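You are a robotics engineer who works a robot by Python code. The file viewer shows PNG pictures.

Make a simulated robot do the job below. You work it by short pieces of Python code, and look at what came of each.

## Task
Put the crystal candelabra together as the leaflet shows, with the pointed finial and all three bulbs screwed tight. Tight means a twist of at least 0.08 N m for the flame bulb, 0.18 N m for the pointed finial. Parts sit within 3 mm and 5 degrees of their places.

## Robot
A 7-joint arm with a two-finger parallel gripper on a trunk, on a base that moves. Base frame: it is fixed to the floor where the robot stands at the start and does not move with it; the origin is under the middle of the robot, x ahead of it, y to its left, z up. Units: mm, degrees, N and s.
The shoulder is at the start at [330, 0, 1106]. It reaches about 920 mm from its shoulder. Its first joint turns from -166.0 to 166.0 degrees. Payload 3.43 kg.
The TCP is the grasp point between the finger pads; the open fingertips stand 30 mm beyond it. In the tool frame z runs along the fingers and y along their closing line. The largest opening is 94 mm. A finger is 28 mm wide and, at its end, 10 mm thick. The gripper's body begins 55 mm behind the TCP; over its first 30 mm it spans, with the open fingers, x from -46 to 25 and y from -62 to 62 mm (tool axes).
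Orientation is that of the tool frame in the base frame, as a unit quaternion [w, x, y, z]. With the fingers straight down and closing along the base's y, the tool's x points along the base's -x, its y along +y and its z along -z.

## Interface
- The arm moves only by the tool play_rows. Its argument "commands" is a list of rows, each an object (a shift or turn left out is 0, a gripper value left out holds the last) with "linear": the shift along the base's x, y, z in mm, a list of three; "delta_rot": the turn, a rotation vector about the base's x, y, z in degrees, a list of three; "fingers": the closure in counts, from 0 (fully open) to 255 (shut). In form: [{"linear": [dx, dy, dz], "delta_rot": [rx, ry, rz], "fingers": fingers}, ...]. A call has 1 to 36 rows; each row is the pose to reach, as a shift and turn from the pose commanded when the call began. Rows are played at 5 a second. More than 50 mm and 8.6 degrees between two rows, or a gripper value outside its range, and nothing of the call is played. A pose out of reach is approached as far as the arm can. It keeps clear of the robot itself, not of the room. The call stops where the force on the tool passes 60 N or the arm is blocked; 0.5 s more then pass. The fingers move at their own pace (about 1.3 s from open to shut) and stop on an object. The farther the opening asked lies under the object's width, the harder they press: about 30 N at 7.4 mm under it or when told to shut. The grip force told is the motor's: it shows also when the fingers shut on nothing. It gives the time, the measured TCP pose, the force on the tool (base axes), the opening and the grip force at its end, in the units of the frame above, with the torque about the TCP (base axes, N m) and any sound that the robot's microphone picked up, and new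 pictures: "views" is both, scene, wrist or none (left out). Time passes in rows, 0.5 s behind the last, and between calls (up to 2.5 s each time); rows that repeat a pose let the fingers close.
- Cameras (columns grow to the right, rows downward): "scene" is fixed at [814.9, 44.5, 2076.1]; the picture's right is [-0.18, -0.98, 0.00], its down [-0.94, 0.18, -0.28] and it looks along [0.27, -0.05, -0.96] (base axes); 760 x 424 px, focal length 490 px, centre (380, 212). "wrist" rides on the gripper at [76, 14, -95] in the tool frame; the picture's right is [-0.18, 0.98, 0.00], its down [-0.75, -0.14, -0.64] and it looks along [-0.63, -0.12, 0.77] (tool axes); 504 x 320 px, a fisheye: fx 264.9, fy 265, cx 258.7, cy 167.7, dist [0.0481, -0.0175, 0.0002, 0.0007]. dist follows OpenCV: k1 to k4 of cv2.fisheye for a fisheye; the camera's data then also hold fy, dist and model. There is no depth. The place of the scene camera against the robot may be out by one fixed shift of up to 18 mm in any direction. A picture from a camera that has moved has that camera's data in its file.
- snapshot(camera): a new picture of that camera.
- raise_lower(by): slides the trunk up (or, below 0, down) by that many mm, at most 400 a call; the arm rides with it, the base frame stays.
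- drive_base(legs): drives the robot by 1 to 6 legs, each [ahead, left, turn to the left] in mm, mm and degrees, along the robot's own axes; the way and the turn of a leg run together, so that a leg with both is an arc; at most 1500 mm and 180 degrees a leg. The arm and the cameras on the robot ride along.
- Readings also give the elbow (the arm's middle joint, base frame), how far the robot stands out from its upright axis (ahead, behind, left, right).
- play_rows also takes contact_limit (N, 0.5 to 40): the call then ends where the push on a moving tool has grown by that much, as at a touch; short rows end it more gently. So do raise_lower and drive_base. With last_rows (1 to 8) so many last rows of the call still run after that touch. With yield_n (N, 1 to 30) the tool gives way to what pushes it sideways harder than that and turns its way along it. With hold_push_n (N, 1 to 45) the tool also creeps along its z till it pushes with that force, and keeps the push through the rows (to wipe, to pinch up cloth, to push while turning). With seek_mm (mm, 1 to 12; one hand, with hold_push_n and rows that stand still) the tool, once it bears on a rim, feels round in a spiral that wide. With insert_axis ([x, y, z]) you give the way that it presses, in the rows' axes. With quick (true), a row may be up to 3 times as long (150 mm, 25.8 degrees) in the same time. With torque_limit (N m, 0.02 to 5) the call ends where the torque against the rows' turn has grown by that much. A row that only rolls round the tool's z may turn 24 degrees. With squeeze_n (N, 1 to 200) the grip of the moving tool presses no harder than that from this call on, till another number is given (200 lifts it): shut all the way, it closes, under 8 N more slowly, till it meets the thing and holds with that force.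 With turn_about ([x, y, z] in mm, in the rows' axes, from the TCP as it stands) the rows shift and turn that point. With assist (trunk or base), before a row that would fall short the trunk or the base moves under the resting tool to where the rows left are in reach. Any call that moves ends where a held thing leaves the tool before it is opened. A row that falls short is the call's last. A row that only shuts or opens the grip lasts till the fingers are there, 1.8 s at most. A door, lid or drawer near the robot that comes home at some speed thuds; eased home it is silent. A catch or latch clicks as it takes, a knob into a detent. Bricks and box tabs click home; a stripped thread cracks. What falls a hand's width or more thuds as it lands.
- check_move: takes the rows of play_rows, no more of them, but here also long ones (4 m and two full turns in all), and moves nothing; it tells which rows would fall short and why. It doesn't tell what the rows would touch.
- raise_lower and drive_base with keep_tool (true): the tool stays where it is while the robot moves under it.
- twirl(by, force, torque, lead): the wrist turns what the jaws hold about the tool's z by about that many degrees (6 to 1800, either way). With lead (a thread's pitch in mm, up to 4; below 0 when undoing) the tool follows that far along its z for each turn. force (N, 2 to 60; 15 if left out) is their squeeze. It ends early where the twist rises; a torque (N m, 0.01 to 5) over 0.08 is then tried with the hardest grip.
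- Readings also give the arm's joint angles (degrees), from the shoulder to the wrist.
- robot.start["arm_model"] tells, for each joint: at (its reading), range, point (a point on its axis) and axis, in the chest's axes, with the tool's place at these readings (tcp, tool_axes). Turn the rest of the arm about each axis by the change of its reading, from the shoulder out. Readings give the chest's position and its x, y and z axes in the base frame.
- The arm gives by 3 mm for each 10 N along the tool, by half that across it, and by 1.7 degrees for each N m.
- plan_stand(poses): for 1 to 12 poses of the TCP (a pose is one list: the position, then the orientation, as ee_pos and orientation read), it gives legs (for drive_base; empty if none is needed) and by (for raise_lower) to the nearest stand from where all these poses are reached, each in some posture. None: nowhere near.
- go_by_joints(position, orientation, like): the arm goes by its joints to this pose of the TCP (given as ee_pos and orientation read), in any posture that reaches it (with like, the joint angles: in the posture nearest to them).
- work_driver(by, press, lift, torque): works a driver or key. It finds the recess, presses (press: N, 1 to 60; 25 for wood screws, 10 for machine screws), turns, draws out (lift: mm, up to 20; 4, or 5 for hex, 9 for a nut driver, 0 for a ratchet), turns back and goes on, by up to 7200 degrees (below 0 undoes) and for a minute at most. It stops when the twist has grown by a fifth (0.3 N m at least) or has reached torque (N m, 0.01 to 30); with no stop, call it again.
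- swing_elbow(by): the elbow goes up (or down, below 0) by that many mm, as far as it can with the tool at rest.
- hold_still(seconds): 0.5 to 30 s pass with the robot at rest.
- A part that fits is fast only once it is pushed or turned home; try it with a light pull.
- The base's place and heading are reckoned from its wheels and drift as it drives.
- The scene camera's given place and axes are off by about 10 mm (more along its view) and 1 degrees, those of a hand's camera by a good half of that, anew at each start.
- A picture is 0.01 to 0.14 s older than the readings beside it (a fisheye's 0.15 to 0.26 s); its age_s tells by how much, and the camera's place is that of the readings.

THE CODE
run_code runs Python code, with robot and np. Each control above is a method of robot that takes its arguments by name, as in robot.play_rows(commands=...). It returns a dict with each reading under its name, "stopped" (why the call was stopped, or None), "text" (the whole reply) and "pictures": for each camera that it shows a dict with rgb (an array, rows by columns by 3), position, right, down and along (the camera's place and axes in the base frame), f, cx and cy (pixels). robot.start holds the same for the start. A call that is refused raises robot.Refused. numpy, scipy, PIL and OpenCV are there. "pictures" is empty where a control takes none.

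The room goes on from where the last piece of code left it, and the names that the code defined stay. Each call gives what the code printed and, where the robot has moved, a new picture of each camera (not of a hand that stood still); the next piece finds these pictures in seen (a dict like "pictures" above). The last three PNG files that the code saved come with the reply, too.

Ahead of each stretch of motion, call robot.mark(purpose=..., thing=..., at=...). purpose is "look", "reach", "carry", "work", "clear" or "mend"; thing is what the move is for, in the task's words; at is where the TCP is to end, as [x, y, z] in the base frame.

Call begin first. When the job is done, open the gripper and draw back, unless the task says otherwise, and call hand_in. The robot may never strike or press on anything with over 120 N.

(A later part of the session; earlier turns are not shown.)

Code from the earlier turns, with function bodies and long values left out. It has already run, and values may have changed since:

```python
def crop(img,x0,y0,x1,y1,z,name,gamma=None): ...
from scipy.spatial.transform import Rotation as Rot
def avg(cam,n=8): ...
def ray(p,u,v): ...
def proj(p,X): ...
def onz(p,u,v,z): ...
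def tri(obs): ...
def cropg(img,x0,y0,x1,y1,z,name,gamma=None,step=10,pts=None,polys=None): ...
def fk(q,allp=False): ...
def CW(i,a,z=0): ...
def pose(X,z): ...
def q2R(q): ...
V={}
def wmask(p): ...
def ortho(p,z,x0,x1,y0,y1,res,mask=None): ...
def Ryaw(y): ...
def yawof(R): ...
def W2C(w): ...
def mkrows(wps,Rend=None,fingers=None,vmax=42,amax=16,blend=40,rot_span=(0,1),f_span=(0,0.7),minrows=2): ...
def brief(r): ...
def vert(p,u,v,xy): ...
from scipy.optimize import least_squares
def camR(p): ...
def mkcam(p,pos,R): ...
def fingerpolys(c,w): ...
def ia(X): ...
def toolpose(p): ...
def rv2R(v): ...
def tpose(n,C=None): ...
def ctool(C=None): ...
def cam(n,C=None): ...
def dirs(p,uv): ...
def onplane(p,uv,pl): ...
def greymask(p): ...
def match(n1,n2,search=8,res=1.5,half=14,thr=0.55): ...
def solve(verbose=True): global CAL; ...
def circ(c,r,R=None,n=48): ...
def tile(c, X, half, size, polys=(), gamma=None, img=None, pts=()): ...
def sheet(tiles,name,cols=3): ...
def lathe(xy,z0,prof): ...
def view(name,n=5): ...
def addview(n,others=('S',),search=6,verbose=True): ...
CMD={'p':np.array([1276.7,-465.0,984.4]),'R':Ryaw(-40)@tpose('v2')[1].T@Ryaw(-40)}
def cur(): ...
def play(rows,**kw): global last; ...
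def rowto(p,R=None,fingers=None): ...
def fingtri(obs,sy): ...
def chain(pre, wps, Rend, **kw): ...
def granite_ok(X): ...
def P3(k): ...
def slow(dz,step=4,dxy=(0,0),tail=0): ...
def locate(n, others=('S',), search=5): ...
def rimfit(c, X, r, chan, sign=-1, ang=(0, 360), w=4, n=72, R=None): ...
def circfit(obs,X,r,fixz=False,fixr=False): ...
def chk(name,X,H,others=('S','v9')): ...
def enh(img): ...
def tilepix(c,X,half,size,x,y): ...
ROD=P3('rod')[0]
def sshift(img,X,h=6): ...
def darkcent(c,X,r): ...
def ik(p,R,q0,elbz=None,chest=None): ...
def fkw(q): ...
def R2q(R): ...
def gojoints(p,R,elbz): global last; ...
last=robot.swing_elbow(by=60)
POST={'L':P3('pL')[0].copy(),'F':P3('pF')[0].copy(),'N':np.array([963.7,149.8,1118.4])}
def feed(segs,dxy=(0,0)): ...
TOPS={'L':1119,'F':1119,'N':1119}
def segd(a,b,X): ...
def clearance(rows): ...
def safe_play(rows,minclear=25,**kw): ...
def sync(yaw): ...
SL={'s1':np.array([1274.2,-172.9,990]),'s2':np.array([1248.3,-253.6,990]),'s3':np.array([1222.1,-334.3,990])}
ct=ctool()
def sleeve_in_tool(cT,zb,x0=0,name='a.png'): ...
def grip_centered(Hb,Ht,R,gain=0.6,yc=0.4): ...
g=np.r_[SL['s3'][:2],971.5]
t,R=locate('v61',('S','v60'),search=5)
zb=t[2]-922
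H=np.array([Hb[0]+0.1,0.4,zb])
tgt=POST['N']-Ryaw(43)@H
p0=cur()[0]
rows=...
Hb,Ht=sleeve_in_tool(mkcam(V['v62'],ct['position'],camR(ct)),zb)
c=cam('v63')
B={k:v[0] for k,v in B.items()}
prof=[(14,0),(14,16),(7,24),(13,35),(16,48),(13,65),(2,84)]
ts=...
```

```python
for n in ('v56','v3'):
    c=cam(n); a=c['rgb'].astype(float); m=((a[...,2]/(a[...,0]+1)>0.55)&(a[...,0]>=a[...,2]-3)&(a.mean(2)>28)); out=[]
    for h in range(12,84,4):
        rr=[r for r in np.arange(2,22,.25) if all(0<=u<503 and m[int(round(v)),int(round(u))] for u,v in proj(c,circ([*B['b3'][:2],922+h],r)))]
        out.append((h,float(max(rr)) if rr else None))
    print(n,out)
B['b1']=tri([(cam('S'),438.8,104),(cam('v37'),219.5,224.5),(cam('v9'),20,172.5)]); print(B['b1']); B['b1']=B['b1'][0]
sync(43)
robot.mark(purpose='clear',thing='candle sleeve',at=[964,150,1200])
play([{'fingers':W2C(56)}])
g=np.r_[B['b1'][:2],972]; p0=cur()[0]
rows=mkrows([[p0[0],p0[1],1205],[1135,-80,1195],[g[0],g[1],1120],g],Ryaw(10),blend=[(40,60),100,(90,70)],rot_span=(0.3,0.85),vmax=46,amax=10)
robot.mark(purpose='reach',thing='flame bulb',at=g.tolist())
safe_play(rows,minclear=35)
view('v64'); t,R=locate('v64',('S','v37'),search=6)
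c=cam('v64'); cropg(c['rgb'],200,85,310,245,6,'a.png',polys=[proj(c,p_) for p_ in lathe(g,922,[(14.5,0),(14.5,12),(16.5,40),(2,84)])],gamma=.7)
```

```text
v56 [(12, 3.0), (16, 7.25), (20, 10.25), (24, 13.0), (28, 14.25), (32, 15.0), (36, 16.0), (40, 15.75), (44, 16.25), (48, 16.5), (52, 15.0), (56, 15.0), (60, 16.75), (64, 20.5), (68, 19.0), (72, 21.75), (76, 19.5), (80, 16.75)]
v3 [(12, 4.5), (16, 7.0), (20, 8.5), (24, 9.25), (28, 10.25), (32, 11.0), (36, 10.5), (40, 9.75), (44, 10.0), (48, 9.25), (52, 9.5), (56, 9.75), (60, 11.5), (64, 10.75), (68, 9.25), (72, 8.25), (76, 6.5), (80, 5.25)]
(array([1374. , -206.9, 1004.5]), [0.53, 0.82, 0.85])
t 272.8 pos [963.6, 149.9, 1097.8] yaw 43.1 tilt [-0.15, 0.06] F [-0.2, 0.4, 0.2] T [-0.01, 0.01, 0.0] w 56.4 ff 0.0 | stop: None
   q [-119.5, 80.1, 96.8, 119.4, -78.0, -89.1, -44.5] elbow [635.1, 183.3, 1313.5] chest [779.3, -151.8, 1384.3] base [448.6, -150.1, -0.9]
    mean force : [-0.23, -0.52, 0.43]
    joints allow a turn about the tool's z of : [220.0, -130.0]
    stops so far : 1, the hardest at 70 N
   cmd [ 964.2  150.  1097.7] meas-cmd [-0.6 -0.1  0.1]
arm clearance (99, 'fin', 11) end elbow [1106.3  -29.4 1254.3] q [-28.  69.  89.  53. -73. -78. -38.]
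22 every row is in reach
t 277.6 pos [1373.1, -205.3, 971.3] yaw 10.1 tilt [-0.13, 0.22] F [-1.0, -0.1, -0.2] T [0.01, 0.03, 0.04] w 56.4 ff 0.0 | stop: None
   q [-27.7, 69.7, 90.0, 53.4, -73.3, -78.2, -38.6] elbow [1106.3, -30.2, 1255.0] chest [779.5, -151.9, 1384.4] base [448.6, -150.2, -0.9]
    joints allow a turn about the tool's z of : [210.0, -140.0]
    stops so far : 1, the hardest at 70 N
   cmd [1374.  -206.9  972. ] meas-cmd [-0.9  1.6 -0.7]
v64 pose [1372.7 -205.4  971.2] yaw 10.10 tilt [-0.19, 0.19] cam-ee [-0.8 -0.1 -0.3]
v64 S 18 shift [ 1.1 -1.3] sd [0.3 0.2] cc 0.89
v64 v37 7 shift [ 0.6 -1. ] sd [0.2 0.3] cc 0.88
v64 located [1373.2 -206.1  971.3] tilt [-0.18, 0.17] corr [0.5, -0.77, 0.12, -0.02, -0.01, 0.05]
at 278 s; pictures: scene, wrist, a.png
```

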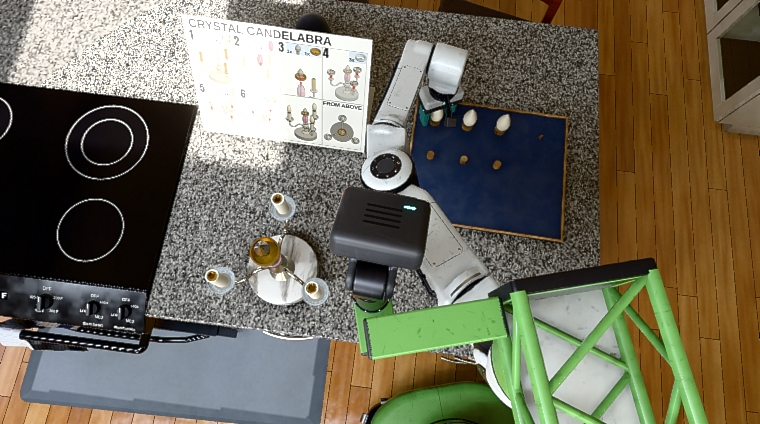

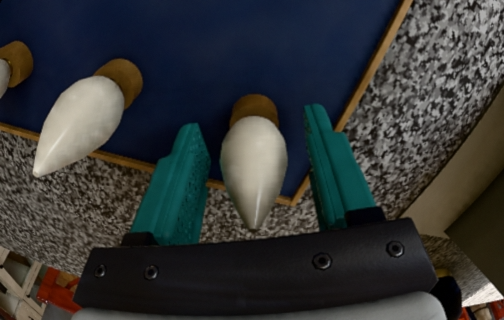

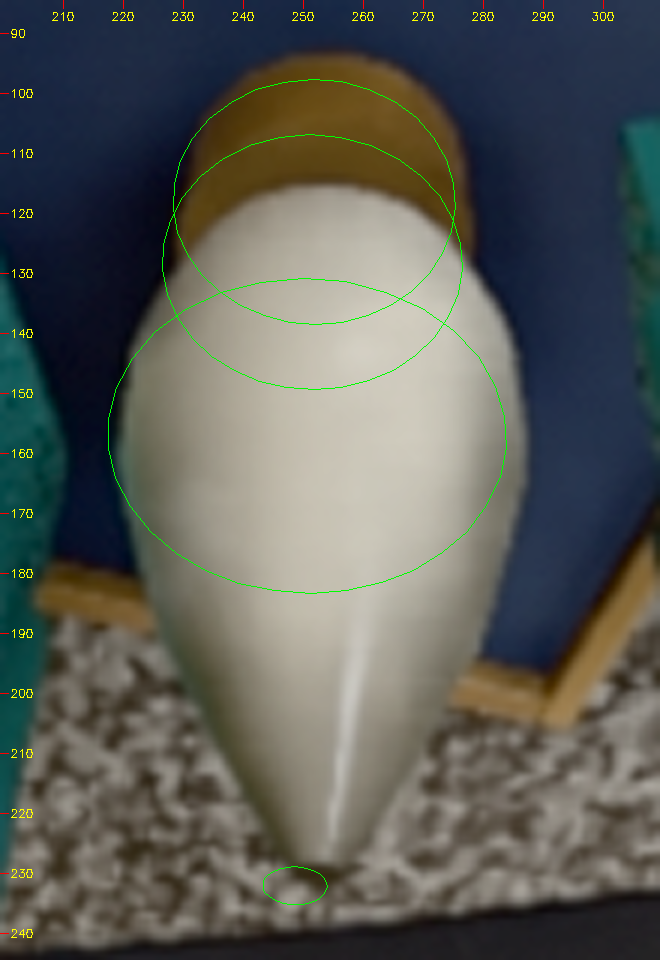

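```python
c=cam('v64')
print('b1 tip',tri([(cam('S'),438.8,104),(cam('v37'),219.5,224),(cam('v9'),20,172),(c,253,226.5)]))
print('b2 tip',tri([(cam('S'),473.2,109),(cam('v1'),307,188),(cam('v5b'),473,16),(c,35,174.5)]))
def holder_in_tool(n,zb):
    cT=mkcam(V[n],ct['position'],camR(ct)); uv=rimfit(cT,[1,0.5,zb],14.5,[1,0,-1],ang=(-75,90),w=7); return circfit([(cT,uv)],np.array([1,0.5,zb]),14.5,True,False)
hb,e=holder_in_tool('v64',t[2]-921.5); tp=onz(ct,253,226.5,t[2]-1005.7); print('holder',hb,e,'tip',tp)
grip_centered(hb[:3],tp,R,gain=0.85,yc=0.3)
view('v65'); t,R=locate('v65',('S','v64'),search=5); print(holder_in_tool('v65',t[2]-921.5))
cT=mkcam(V['v65'],ct['position'],camR(ct)); zb=t[2]-921.5
def bulbpolys(x,y,zb): return [proj(ct,circ([x,y,zb-h],r_)) for r_,h in [(6,0),(10.3,20),(13,24),(15.3,32),(16.5,43),(1.8,84.2)]]
cropg(cT['rgb'],200,85,310,245,6,'a.png',polys=bulbpolys(0,0.3,zb),gamma=.7)
```

```text
b1 tip (array([1373.1, -206.4, 1004.4]), [1.4, 0.53, 1.33, 1.15])
b2 tip (array([1344.5, -286.8, 1006.9]), [0.9, 1.72, 1.06, 0.16])
holder [ 1.7  0.9 49.8 14.1] 0.2 tip [  2.2   1.4 -34.4]
t 279.6 pos [1371.9, -205.1, 972.6] yaw 10.1 tilt [-0.25, 0.21] F [0.1, 0.8, 1.0] T [0.05, 0.01, -0.03] w 30.9 ff 17.7 | stop: None
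   q [-27.7, 69.7, 89.9, 53.6, -73.3, -78.4, -38.6] elbow [1107.2, -27.7, 1256.1] chest [779.4, -152.0, 1384.4] base [448.6, -150.1, -0.9]
    joints allow a turn about the tool's z of : [210.0, -140.0]
    stops so far : 1, the hardest at 70 N
   cmd [1372.2 -206.5  972. ] meas-cmd [-0.3  1.4  0.6]
v65 pose [1372.  -205.1  972.3] yaw 10.25 tilt [-0.27, 0.22] cam-ee [ 0.2  0.  -0.6]
v65 S 20 shift [ 0.2 -1.1] sd [0.2 0.3] cc 0.89
v65 v64 21 shift [ 0.1 -1. ] sd [0.2 0.2] cc 0.96
v65 located [1372.  -205.7  972.4] tilt [-0.24, 0.22] corr [0.03, -0.67, 0.08, -0.0, -0.03, -0.05]
(array([ 0.8,  0.1, 50.9, 14. ]), 0.22)
at 280 s; pictures: scene, wrist, a.png
```

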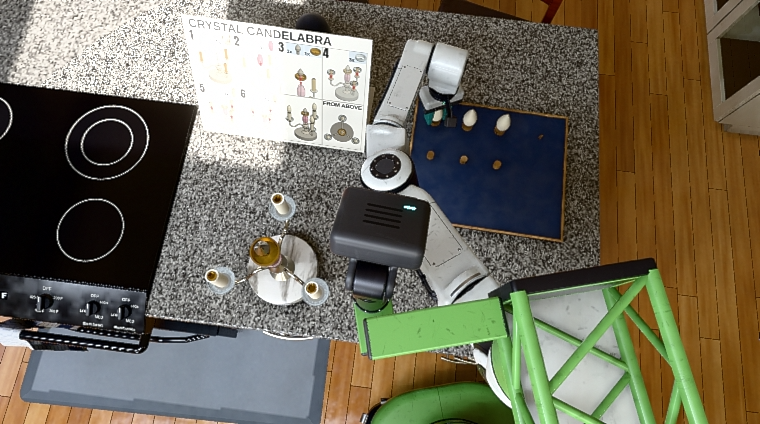

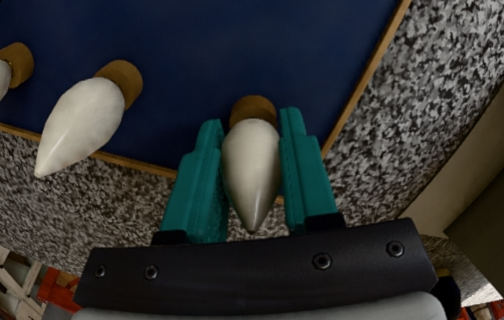

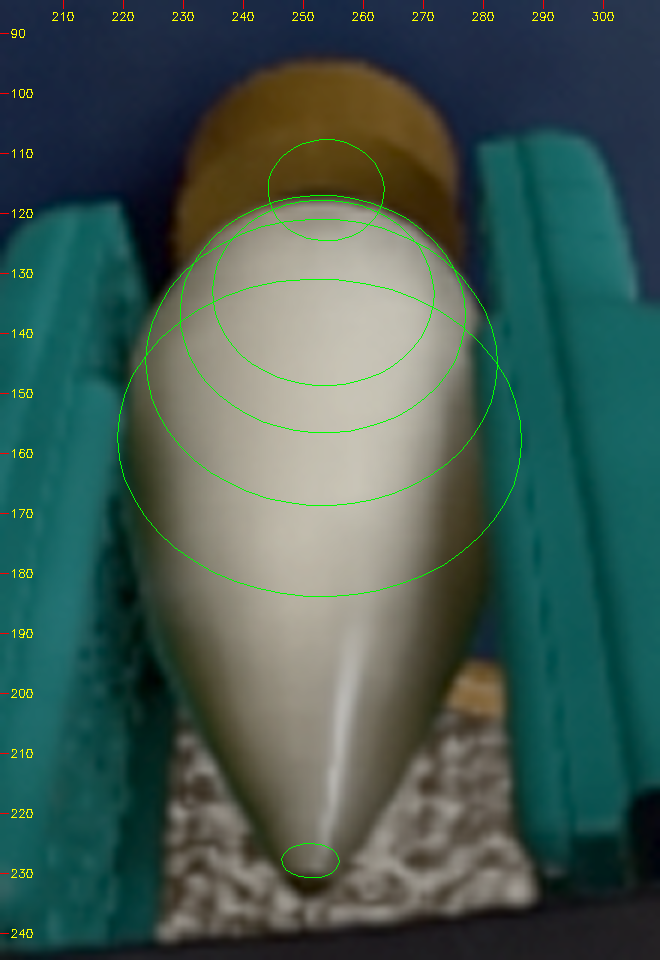

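```python
H=np.array([0.3,0.2,zb])
tgt=POST['L']-Ryaw(10)@H; tgt[2]=1192; p0=cur()[0]
rows=chain([{'linear':[0,0,z]} for z in (1.5,4,7,10,14,18)],[[p0[0],p0[1],1110],[1235,0,1205],[1150,250,1247],[tgt[0],tgt[1],1243],tgt],Ryaw(10),blend=[(60,80),90,70,(40,30)],vmax=46,amax=9)
robot.mark(purpose='carry',thing='flame bulb',at=[tgt[0],tgt[1],1163])
safe_play(rows)
d=chk('v66',POST['L'],H,('S','v9'))
c=cam('v66'); cropg(c['rgb'],200,60,310,245,6,'a.png',polys=bulbpolys(H[0],H[1],zb)[::5]+[proj(c,circ(POST['L'],8.3))],gamma=.7)
cropg(c['rgb'],230,80,280,130,14,'b.png',step=5,gamma=.7)
```

```text
arm clearance (101, 'fin', 15) end elbow [ 728.7  211.2 1317.5] q [-104.   78.   71.   79.  -74. -106.   19.]
30 every row is in reach
t 285.9 pos [1021.7, 341.1, 1192.7] yaw 10.1 tilt [-0.25, 0.21] F [-0.9, -0.2, -0.3] T [-0.02, 0.01, 0.02] w 30.9 ff 16.8 | stop: None
   q [-105.6, 85.0, 80.4, 78.4, -82.8, -98.4, 17.2] elbow [722.9, 214.5, 1354.7] chest [778.1, -151.6, 1381.5] base [448.6, -150.1, -0.9]
    joints allow a turn about the tool's z of : [150.0, -190.0]
    stops so far : 1, the hardest at 70 N
   cmd [1022.4  339.7 1192. ] meas-cmd [-0.7  1.4  0.7]
v66 pose [1022.1  340.9 1192.1] yaw 10.04 tilt [-0.13, 0.1] cam-ee [ 0.9 -0.4 -1.2]
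v66 S 91 shift [0.9 0.5] sd [0.5 0.8] cc 0.79
v66 v9 68 shift [1.2 1.1] sd [0.5 0.7] cc 0.86
v66 located [1022.7  340.8 1192.8] tilt [-0.15, 0.18] corr [0.56, -0.09, 0.72, 0.08, 0.02, 0.11]
target in tool [ 0.6 -1.1 74.1] err [ 0.3 -1.3] world corr [-0.  -1.3]
at 286 s; pictures: scene, wrist, a.png, b.png
```

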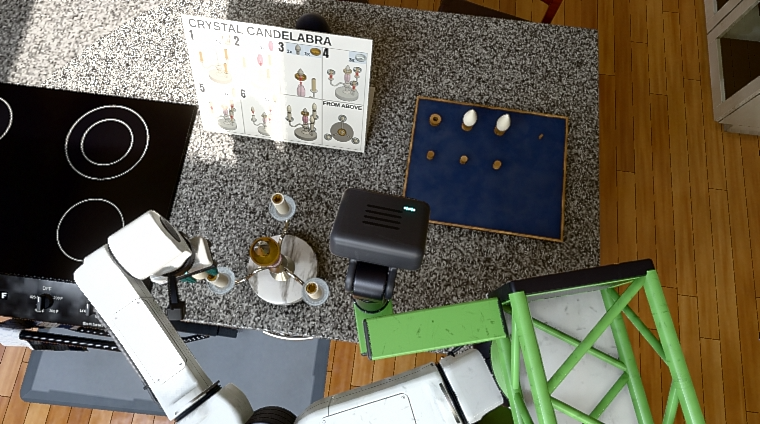

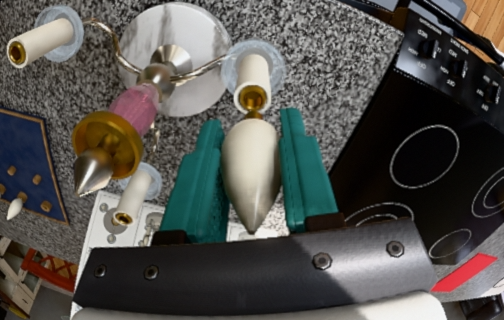

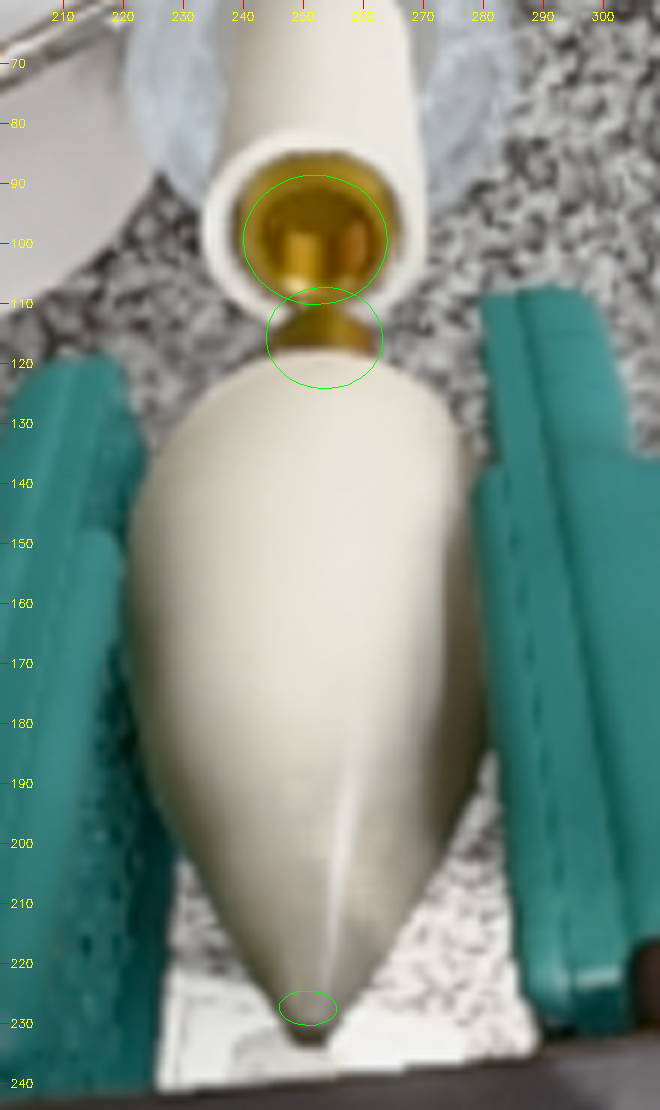

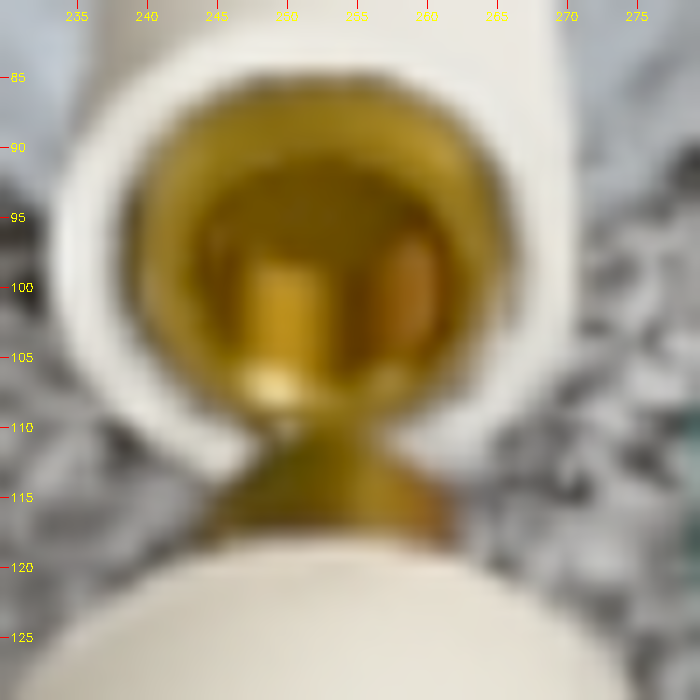

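```python
play(feed([(19,4.7),(20,1.3)],(-0.4,-0.5)),contact_limit=4)
d=chk('v67',POST['L'],H,('S','v9'))
c=cam('v67'); cropg(c['rgb'],200,60,310,245,6,'a.png',polys=bulbpolys(H[0],H[1],zb)[5:]+[proj(c,circ(POST['L'],8.3))],gamma=.7)
```

```text
t 289.0 pos [1022.3, 340.2, 1163.0] yaw 10.1 tilt [-0.25, 0.21] F [-0.6, -0.6, 1.2] T [0.03, -0.01, -0.02] w 30.9 ff 16.8 | stop: stopped in row 13: the force on the tool changed by as much as was asked; the commanded pose now lies on the row's line, as far along as the tool got
   q [-105.8, 82.3, 81.6, 78.6, -80.5, -96.7, 17.3] elbow [719.6, 212.1, 1334.5] chest [778.1, -151.8, 1381.5] base [448.6, -150.2, -0.9]
    joints allow a turn about the tool's z of : [150.0, -190.0]
    stops so far : 1, the hardest at 70 N
    stopped in row 13 : the force on the tool changed by as much as was asked; the commanded pose now lies on the row's line, as far along as the tool got
   (command re-synced)
v67 pose [1022.1  340.1 1162.7] yaw 10.12 tilt [-0.19, 0.11] cam-ee [-0.3 -0.1 -0.6]
v67 S 83 shift [0.4 0.5] sd [0.3 0.7] cc 0.79
v67 v9 59 shift [0.4 0.7] sd [0.5 0.6] cc 0.86
v67 located [1022.6  340.1 1162.8] tilt [-0.18, 0.18] corr [0.42, -0.08, 0.12, 0.06, -0.01, 0.06]
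target in tool [ 0.3 -0.3 44.1] err [ 0.  -0.5] world corr [ 0.  -0.5]
at 289 s; pictures: scene, wrist, a.png
```

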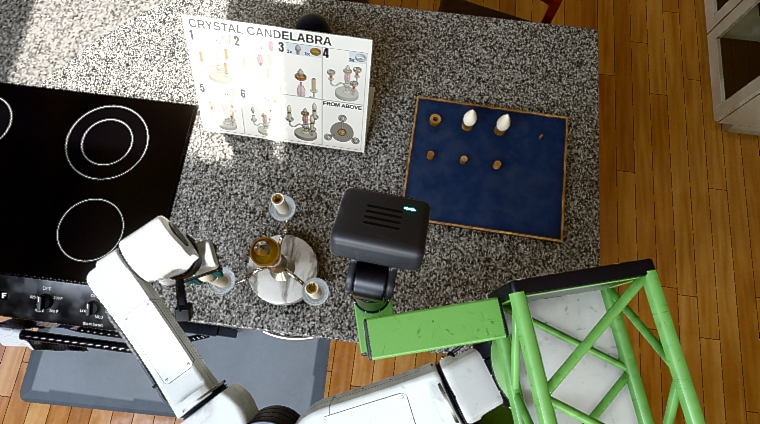

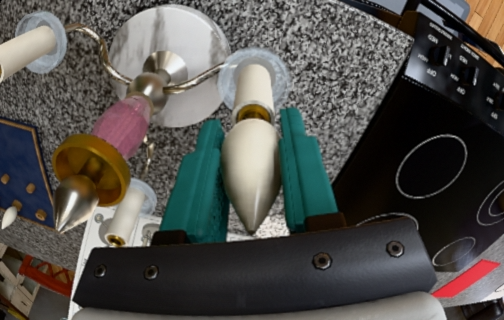

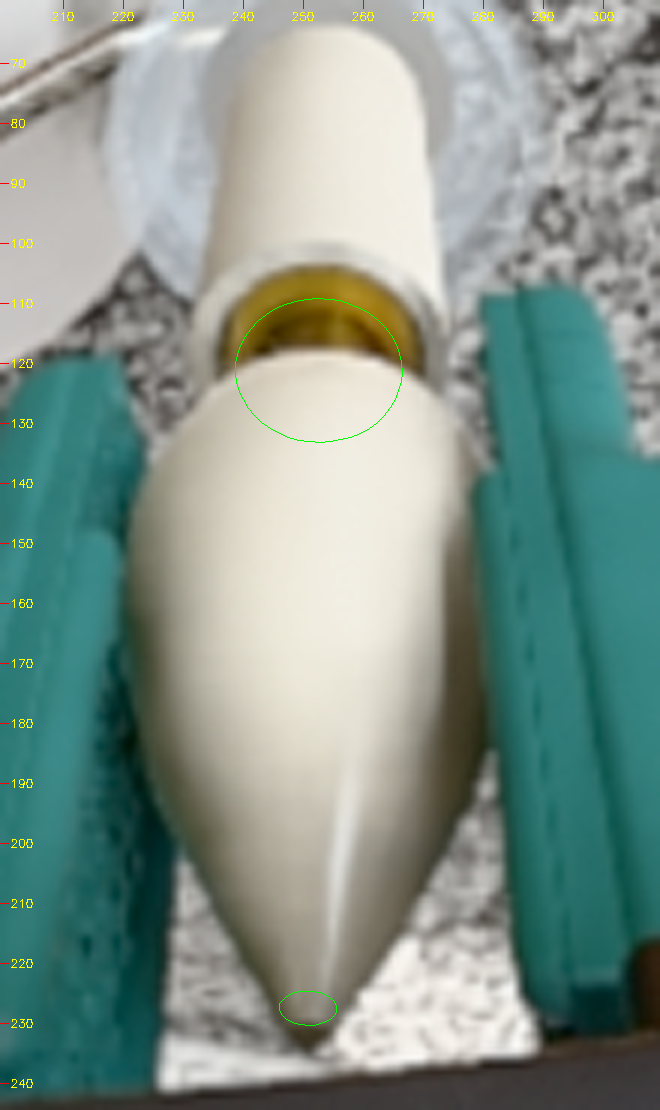

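```python
robot.mark(purpose='work',thing='flame bulb',at=[1022,340,1158])
last=robot.twirl(by=1440,force=15,torque=0.12,lead=2.5); brief(last)
d=chk('v68',POST['L'],H,('S','v9'))
c=cam('v68'); cropg(c['rgb'],200,60,310,245,6,'a.png',polys=bulbpolys(H[0],H[1],zb)[5:]+[proj(c,circ(POST['L'],8.3))],gamma=.7)
Sx=avg('scene',6); print([sshift(Sx['rgb'],np.array([1050,228,940])+o,5) for o in ([40,-68,0],[-75,0,0])])
```

```text
t 342.3 pos [1022.4, 341.7, 1153.9] yaw 80.8 tilt [-0.84, 0.64] F [0.0, 0.3, -0.2] T [-0.03, 0.01, -0.02] w 48.1 ff 0.0 | stop: the twist at the wrist rose to the torque asked for
   q [-100.4, 64.7, 56.6, 80.5, -55.2, -115.3, -46.1] elbow [756.0, 194.1, 1242.1] chest [778.1, -151.7, 1381.5] base [448.6, -150.1, -0.9]
    mean force : [-0.3, -0.27, 0.48]
    stops so far : 1, the hardest at 70 N
    fingers rolled : 1066.0
    strokes : 9
v68 pose [1022.1  341.5 1153.5] yaw 80.87 tilt [-0.96, 0.62] cam-ee [-0.5 -0.4 -0.7]
v68 S 78 shift [ 1.1 -0.9] sd [0.3 0.2] cc 0.90
v68 v9 12 shift [ 0.5 -0.6] sd [0.3 0.2] cc 0.76
v68 located [1022.4  340.9 1154.4] tilt [-0.9, 0.52] corr [0.28, -0.61, 0.88, -0.1, -0.06, -0.03]
target in tool [ 1.3 -0.5 35.7] err [ 1.  -0.7] world corr [ 0.5 -1.1]
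[(-0.12, 0.16, 0.99), (-0.03, -0.47, 0.83)]
at 342 s; pictures: scene, wrist, a.png
```

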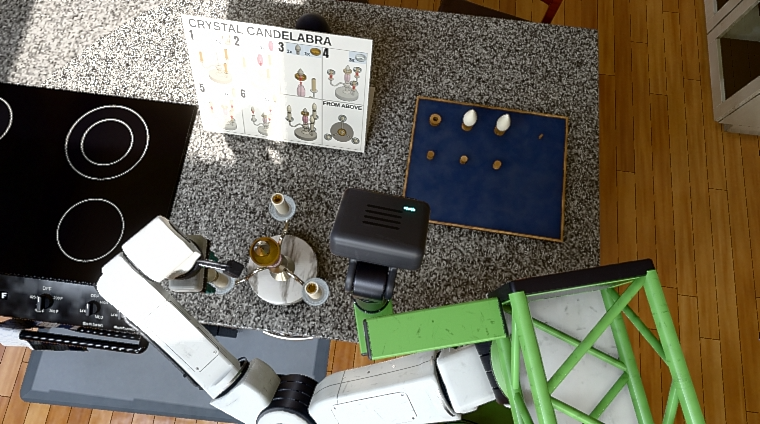

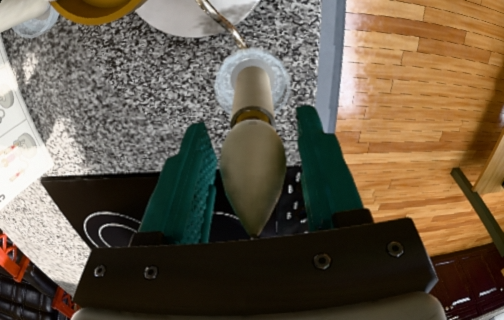

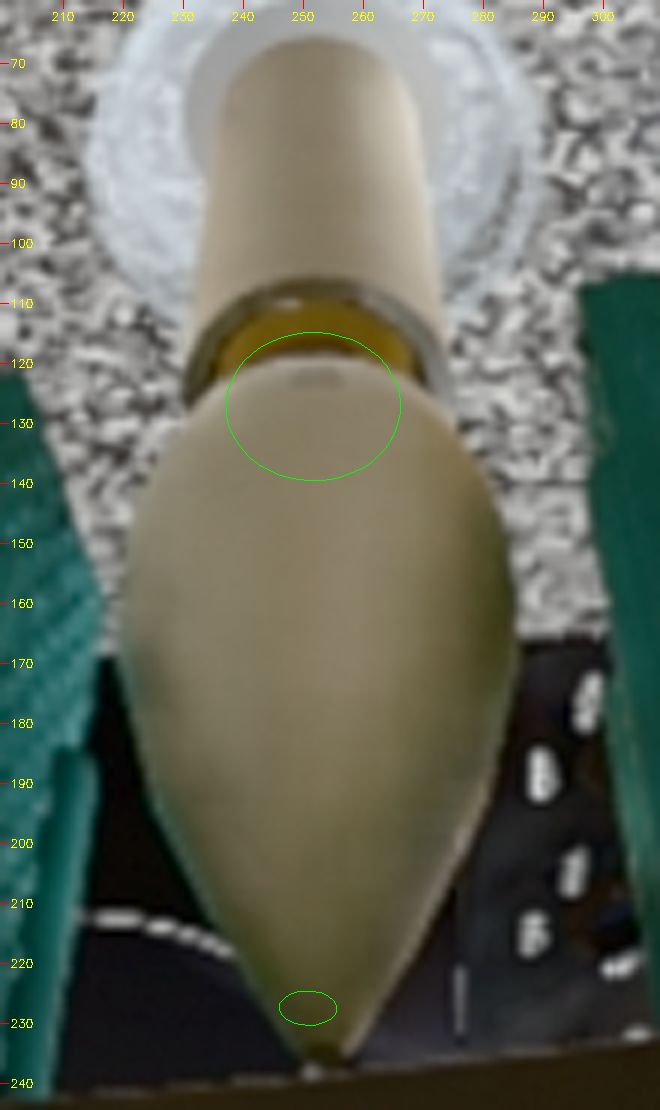

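```python
TOPS['L']=1193
def clearance(rows,q=None):
    q=np.array(last['joint angles'],float) if q is None else q; p0,Rc=cur(); worst=(1e9,)
    obs={k:np.r_[POST[k][:2],TOPS[k]] for k in POST}; obs['fin']=np.r_[ROD[:2],1187]
    for i,r in enumerate(rows):
        p=p0+np.array(r.get('linear',[0,0,0])); R=rv2R(r.get('delta_rot',[0,0,0]))@Rc; q0=q.copy()
        def res(q):
            pp,Rt,pts=fkw(q); lim=np.interp(q[0],[-110,-95,-55,-35],[86,82,81,95])
            return np.concatenate([pp-p,Rot.from_matrix(Rt@R.T).as_rotvec()*300,(q-q0)*.02,[max(0,q[1]-lim),min(0,q[5]+115)]])
        q=least_squares(res,q0).x; pts=fkw(q)[2]
        for k,X in obs.items():
            dd=min(segd(pts[1],pts[3],X)-55,segd(pts[3],pts[5],X)-50,np.linalg.norm(pts[3]-X)-75)
            if dd<worst[0]: worst=(round(dd),k,i)
    print('arm clearance',worst,'end elbow',pts[3],'q',q.round(0)); return worst[0]
t,R=tpose('v68'); CMD['p']=t.copy(); CMD['R']=R.copy()
g=np.array([1345.0,-286.5,972]); p0=cur()[0]
rows=mkrows([[p0[0],p0[1],1262],[1150,250,1255],[1225,0,1215],[g[0],g[1],1115],g],Ryaw(40),W2C(56),blend=[(35,40),70,80,(90,70)],rot_span=(0.15,0.85),f_span=(0,1),vmax=46,amax=10)
print(robot.check_move(commands=rows)['text']); clearance(rows)
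for ez in (1320,1280,1240,1220):
    q=ik(np.r_[POST['F'][:2],1154],Ryaw(40),np.array([-88,80,80,87,-80,-99,-40.]),ez); pts=fkw(q)[2]
    print(ez,q.round(0),[round(min(segd(pts[1],pts[3],X)-55,segd(pts[3],pts[5],X)-50)) for X in (np.r_[ROD[:2],1187],np.r_[POST['N'][:2],1119],np.r_[POST['N'][:2],1193],np.r_[POST['L'][:2],1193])])
```

```text
every row is in reach
arm clearance (73, 'fin', 14) end elbow [1101.6  -65.9 1218. ] q [-22.  63.  78.  60. -60. -86. -77.]
1320 [-88.  80.  81.  87. -79. -98. -38.] [110, 173, 103, 152]
1280 [ -87.   72.   72.   88.  -71. -106.  -36.] [94, 143, 75, 141]
1240 [ -84.   65.   62.   89.  -61. -114.  -32.] [77, 109, 43, 134]
1220 [ -84.   64.   61.   89.  -60. -115.  -32.] [75, 105, 40, 133]
at 342 s; pictures: scene, wrist
```

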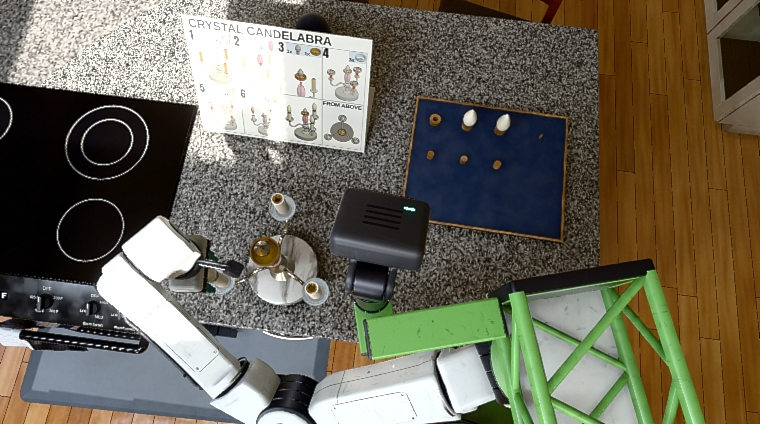

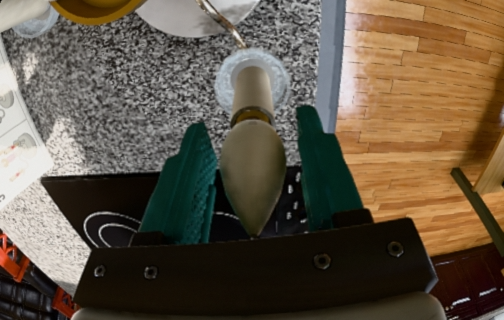

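```python
robot.mark(purpose='reach',thing='flame bulb',at=g.tolist())
safe_play(rows,minclear=35)
view('v69'); t,R=locate('v69',('S','v37'),search=6)
hb,e=holder_in_tool('v69',t[2]-921.5); print('holder',hb,e)
cropg(V['v69']['rgb'],200,85,310,245,6,'a.png',polys=bulbpolys(hb[0],hb[1],t[2]-921.5)[1:]+[proj(ct,circ(hb[:3],hb[3]))],gamma=.7)
S69=avg('scene',8); cS=cam('S')
sheet([tile(cS,POST[k],25,400,[circ(POST[k],8.5),circ(POST[k]+[0,0,73],2)],img=S69['rgb']) for k in 'NFL'],'b.png')
```

```text
arm clearance (73, 'fin', 14) end elbow [1101.6  -65.9 1218. ] q [-22.  63.  78.  60. -60. -86. -77.]
26 every row is in reach
t 347.9 pos [1346.4, -286.9, 971.8] yaw 40.1 tilt [-0.04, 0.11] F [-0.4, -0.3, -0.8] T [-0.02, -0.01, 0.01] w 56.1 ff 0.1 | stop: None
   q [-22.2, 66.8, 85.3, 59.0, -67.6, -82.0, -78.5] elbow [1108.9, -60.5, 1237.8] chest [778.3, -151.9, 1381.4] base [448.6, -150.2, -0.9]
    joints allow a turn about the tool's z of : [250.0, -100.0]
    stops so far : 1, the hardest at 70 N
   cmd [1345.  -286.5  972. ] meas-cmd [ 1.4 -0.4 -0.2]
v69 pose [1346.7 -286.4  971.7] yaw 40.19 tilt [0.02, 0.01] cam-ee [ 0.7  1.  -0.2]
v69 S 10 shift [ 2.5 -2. ] sd [0.8 1.5] cc 0.91
v69 v37 none
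v69 located [1346.9 -287.1  973.2] tilt [0.05, 0.01] corr [0.21, -0.74, 1.52, -0.0, -0.03, -0.08]
holder [ 1.8  2.9 51.7 14. ] 0.2
at 348 s; pictures: scene, wrist, a.png, b.png
```

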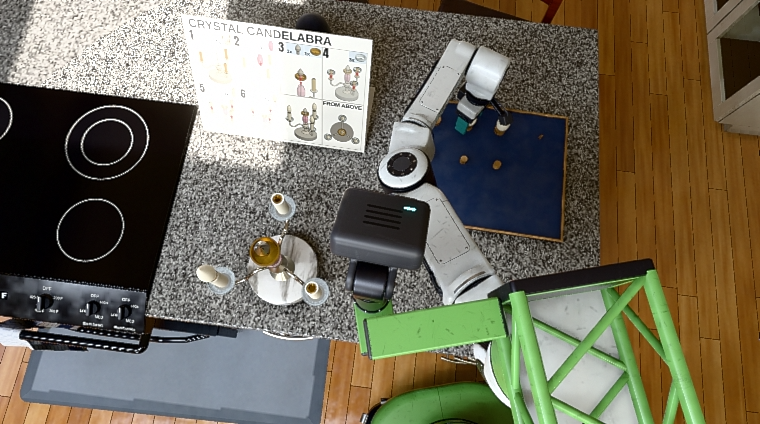

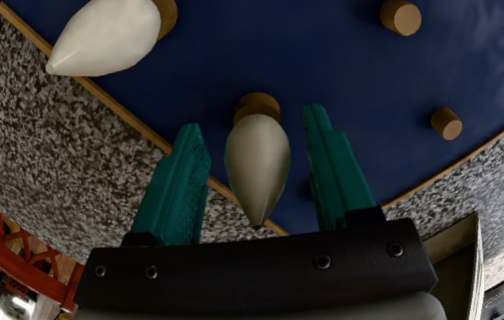

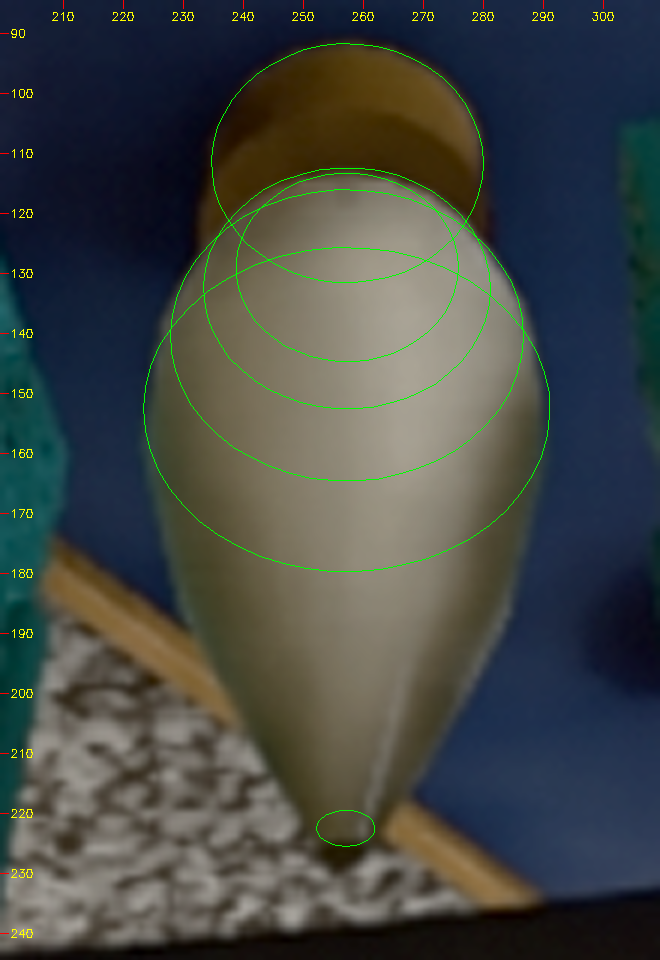

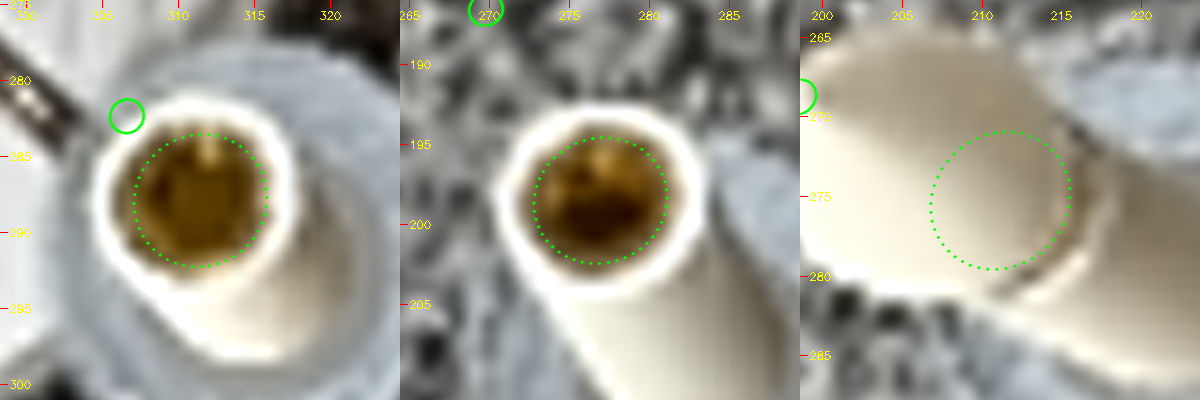

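```python
grip_centered(hb[:3]-[0.3,0,0],hb[:3]-[0.3,0.3,0],R,gain=0.8,yc=0.3)
view('v70'); t,R=locate('v70',('S','v69'),search=5); zb=t[2]-921.5; hb,e=holder_in_tool('v70',zb); print(hb,e)
cropg(V['v70']['rgb'],200,85,310,245,6,'a.png',polys=bulbpolys(0,0.3,zb),gamma=.7)
```

```text
t 349.8 pos [1344.5, -285.3, 974.2] yaw 40.1 tilt [-0.19, 0.18] F [0.4, 0.5, 2.0] T [-0.01, 0.04, 0.05] w 31.1 ff 17.7 | stop: None
   q [-22.7, 66.7, 85.4, 60.0, -67.5, -82.3, -78.9] elbow [1111.4, -60.6, 1237.1] chest [778.2, -151.9, 1381.4] base [448.6, -150.1, -0.9]
    joints allow a turn about the tool's z of : [250.0, -100.0]
    stops so far : 1, the hardest at 70 N
   cmd [1342.8 -285.8  972. ] meas-cmd [1.7 0.5 2.2]
v70 pose [1343.9 -285.7  973.3] yaw 40.21 tilt [0.01, 0.01] cam-ee [-1.2 -0.8 -1.8]
v70 S 7 shift [-1.2 -0.3] sd [0.4 0.4] cc 0.93
v70 v69 7 shift [-1.5 -0.2] sd [0.5 0.5] cc 0.99
v70 located [1343.7 -286.2  972.7] tilt [-0.01, 0.02] corr [-0.23, -0.5, -0.63, 0.01, 0.02, -0.07]
[-0.2 -0.1 51.2 14.1] 0.24
at 350 s; pictures: scene, wrist, a.png
```

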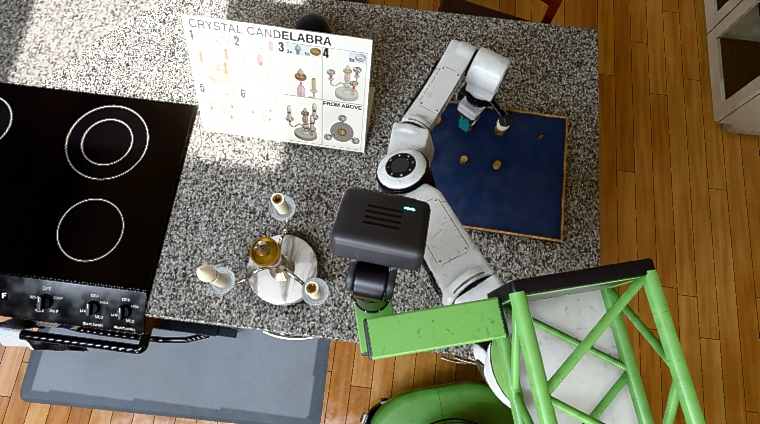

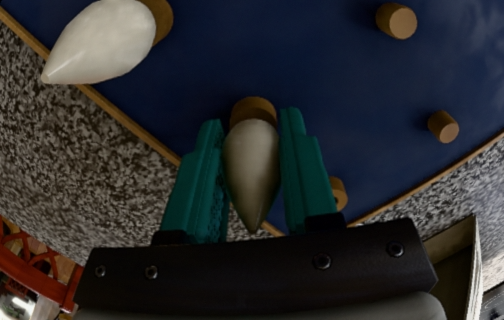

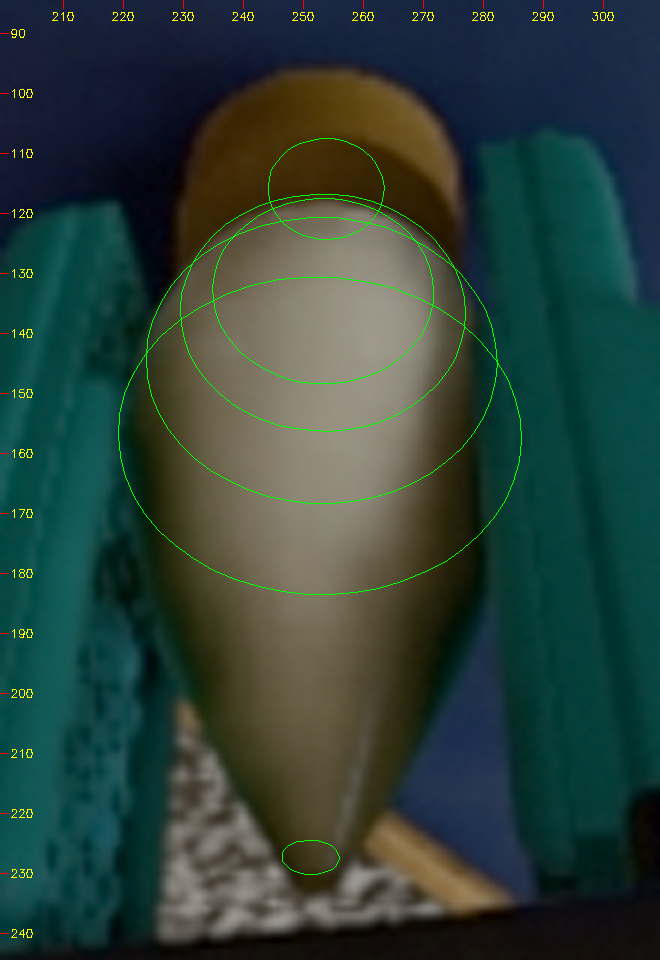

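```python
H=np.array([-0.3,0.1,zb])
tgt=POST['F']-Ryaw(60)@H; tgt[2]=1190; p0=cur()[0]
rows=chain([{'linear':[0,0,z]} for z in (1.5,4,7,10,14,18)],[[p0[0],p0[1],1120],[1215,-10,1220],[tgt[0],tgt[1],1232],tgt],Ryaw(60),blend=[(60,90),90,(70,26)],rot_span=(0.15,0.8),vmax=46,amax=9)
robot.mark(purpose='carry',thing='flame bulb',at=[tgt[0],tgt[1],1163])
safe_play(rows)
d=chk('v71',POST['F'],H,('S','v9'))
c=cam('v71'); cropg(c['rgb'],200,60,310,245,6,'a.png',polys=bulbpolys(H[0],H[1],zb)[::5]+[proj(c,circ(POST['F'],8.3))],gamma=.7)
```

```text
arm clearance (96, 'fin', 16) end elbow [ 836.5  211.4 1321.6] q [ -87.   79.   75.   87.  -78. -104.  -58.]
26 every row is in reach
t 355.5 pos [1156.4, 194.6, 1191.0] yaw 60.2 tilt [-0.1, -0.06] F [0.5, -1.3, 0.2] T [0.01, 0.01, -0.01] w 31.1 ff 17.4 | stop: None
   q [-88.4, 83.1, 79.7, 87.7, -82.8, -100.0, -59.0] elbow [830.1, 212.7, 1341.8] chest [779.4, -151.7, 1381.9] base [448.6, -150.1, -0.9]
    joints allow a turn about the tool's z of : [0.0, -110.0]
    stops so far : 1, the hardest at 70 N
   cmd [1158.   194.6 1190. ] meas-cmd [-1.6  0.   1. ]
v71 pose [1156.6  194.6 1190.7] yaw 60.12 tilt [0.0, -0.21] cam-ee [ 0.3  0.  -0.5]
v71 S 62 shift [ 0.3 -0.7] sd [0.3 0.5] cc 0.92
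v71 v9 39 shift [ 0.3 -0.3] sd [0.4 0.7] cc 0.91
v71 located [1156.5  193.8 1192.1] tilt [-0.0, -0.23] corr [-0.1, -0.81, 1.38, -0.02, 0.01, -0.01]
target in tool [-2.  -0.7 74.1] err [-1.7 -0.8] world corr [1.5 1.1]
at 355 s; pictures: scene, wrist, a.png
```

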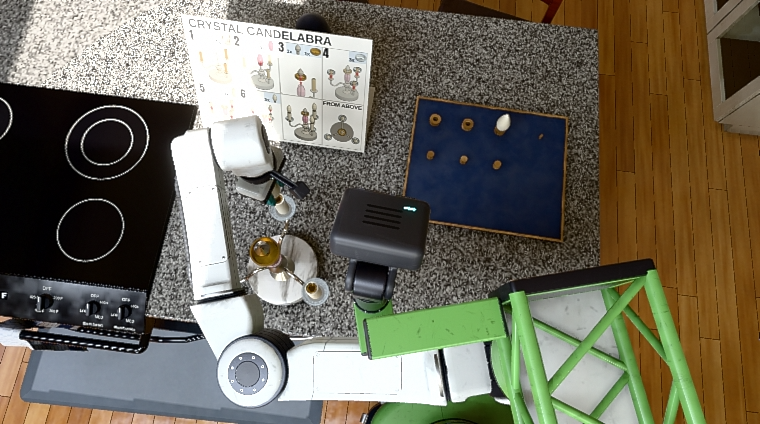

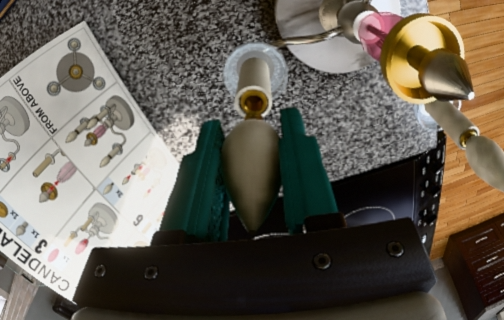

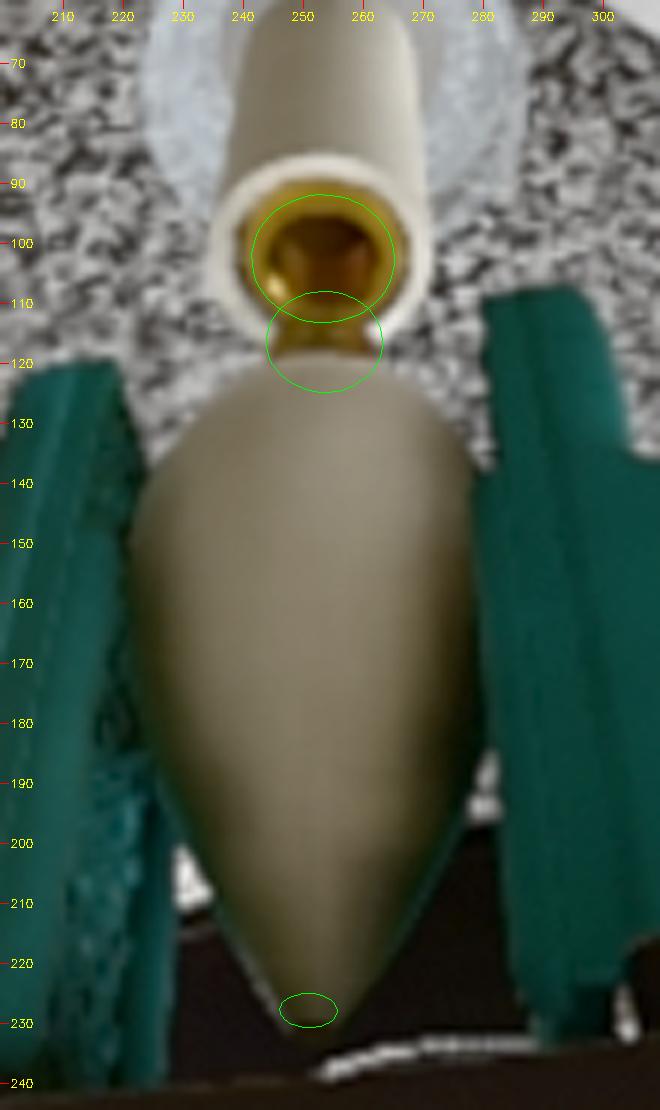

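```python
play(feed([(18,4.5),(20,1.3)],(0.8,0.7)),contact_limit=4)
d=chk('v72',POST['F'],H,('S','v9'))
c=cam('v72'); cropg(c['rgb'],200,60,310,245,6,'a.png',polys=bulbpolys(H[0],H[1],zb)[5:]+[proj(c,circ(POST['F'],8.3))],gamma=.7)
```

```text
t 358.3 pos [1159.7, 194.4, 1163.7] yaw 60.2 tilt [-0.2, -0.11] F [-1.0, -1.7, -1.8] T [-0.01, 0.03, 0.01] w 31.1 ff 17.7 | stop: stopped in row 12: the force on the tool changed by as much as was asked; the commanded pose now lies on the row's line, as far along as the tool got
   q [-88.4, 80.7, 81.1, 87.2, -80.4, -98.4, -58.3] elbow [832.8, 212.9, 1329.5] chest [779.4, -151.7, 1381.8] base [448.6, -150.2, -0.9]
    joints allow a turn about the tool's z of : [100.0, -120.0]
    stops so far : 1, the hardest at 70 N
    stopped in row 12 : the force on the tool changed by as much as was asked; the commanded pose now lies on the row's line, as far along as the tool got
   (command re-synced)
v72 pose [1159.   194.8 1164. ] yaw 60.12 tilt [-0.0, -0.31] cam-ee [-1.5  0.8  0.6]
v72 S 58 shift [-1.2  0.4] sd [0.3 0.1] cc 0.92
v72 v9 36 shift [-1.1  0.5] sd [0.3 0.2] cc 0.92
v72 located [1158.1  194.9 1164.2] tilt [-0.09, -0.25] corr [-0.89, 0.12, 0.24, 0.06, 0.08, -0.02]
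target in tool [-0.1  0.  46.2] err [ 0.2 -0.1] world corr [-0.  -0.2]
at 358 s; pictures: scene, wrist, a.png
```

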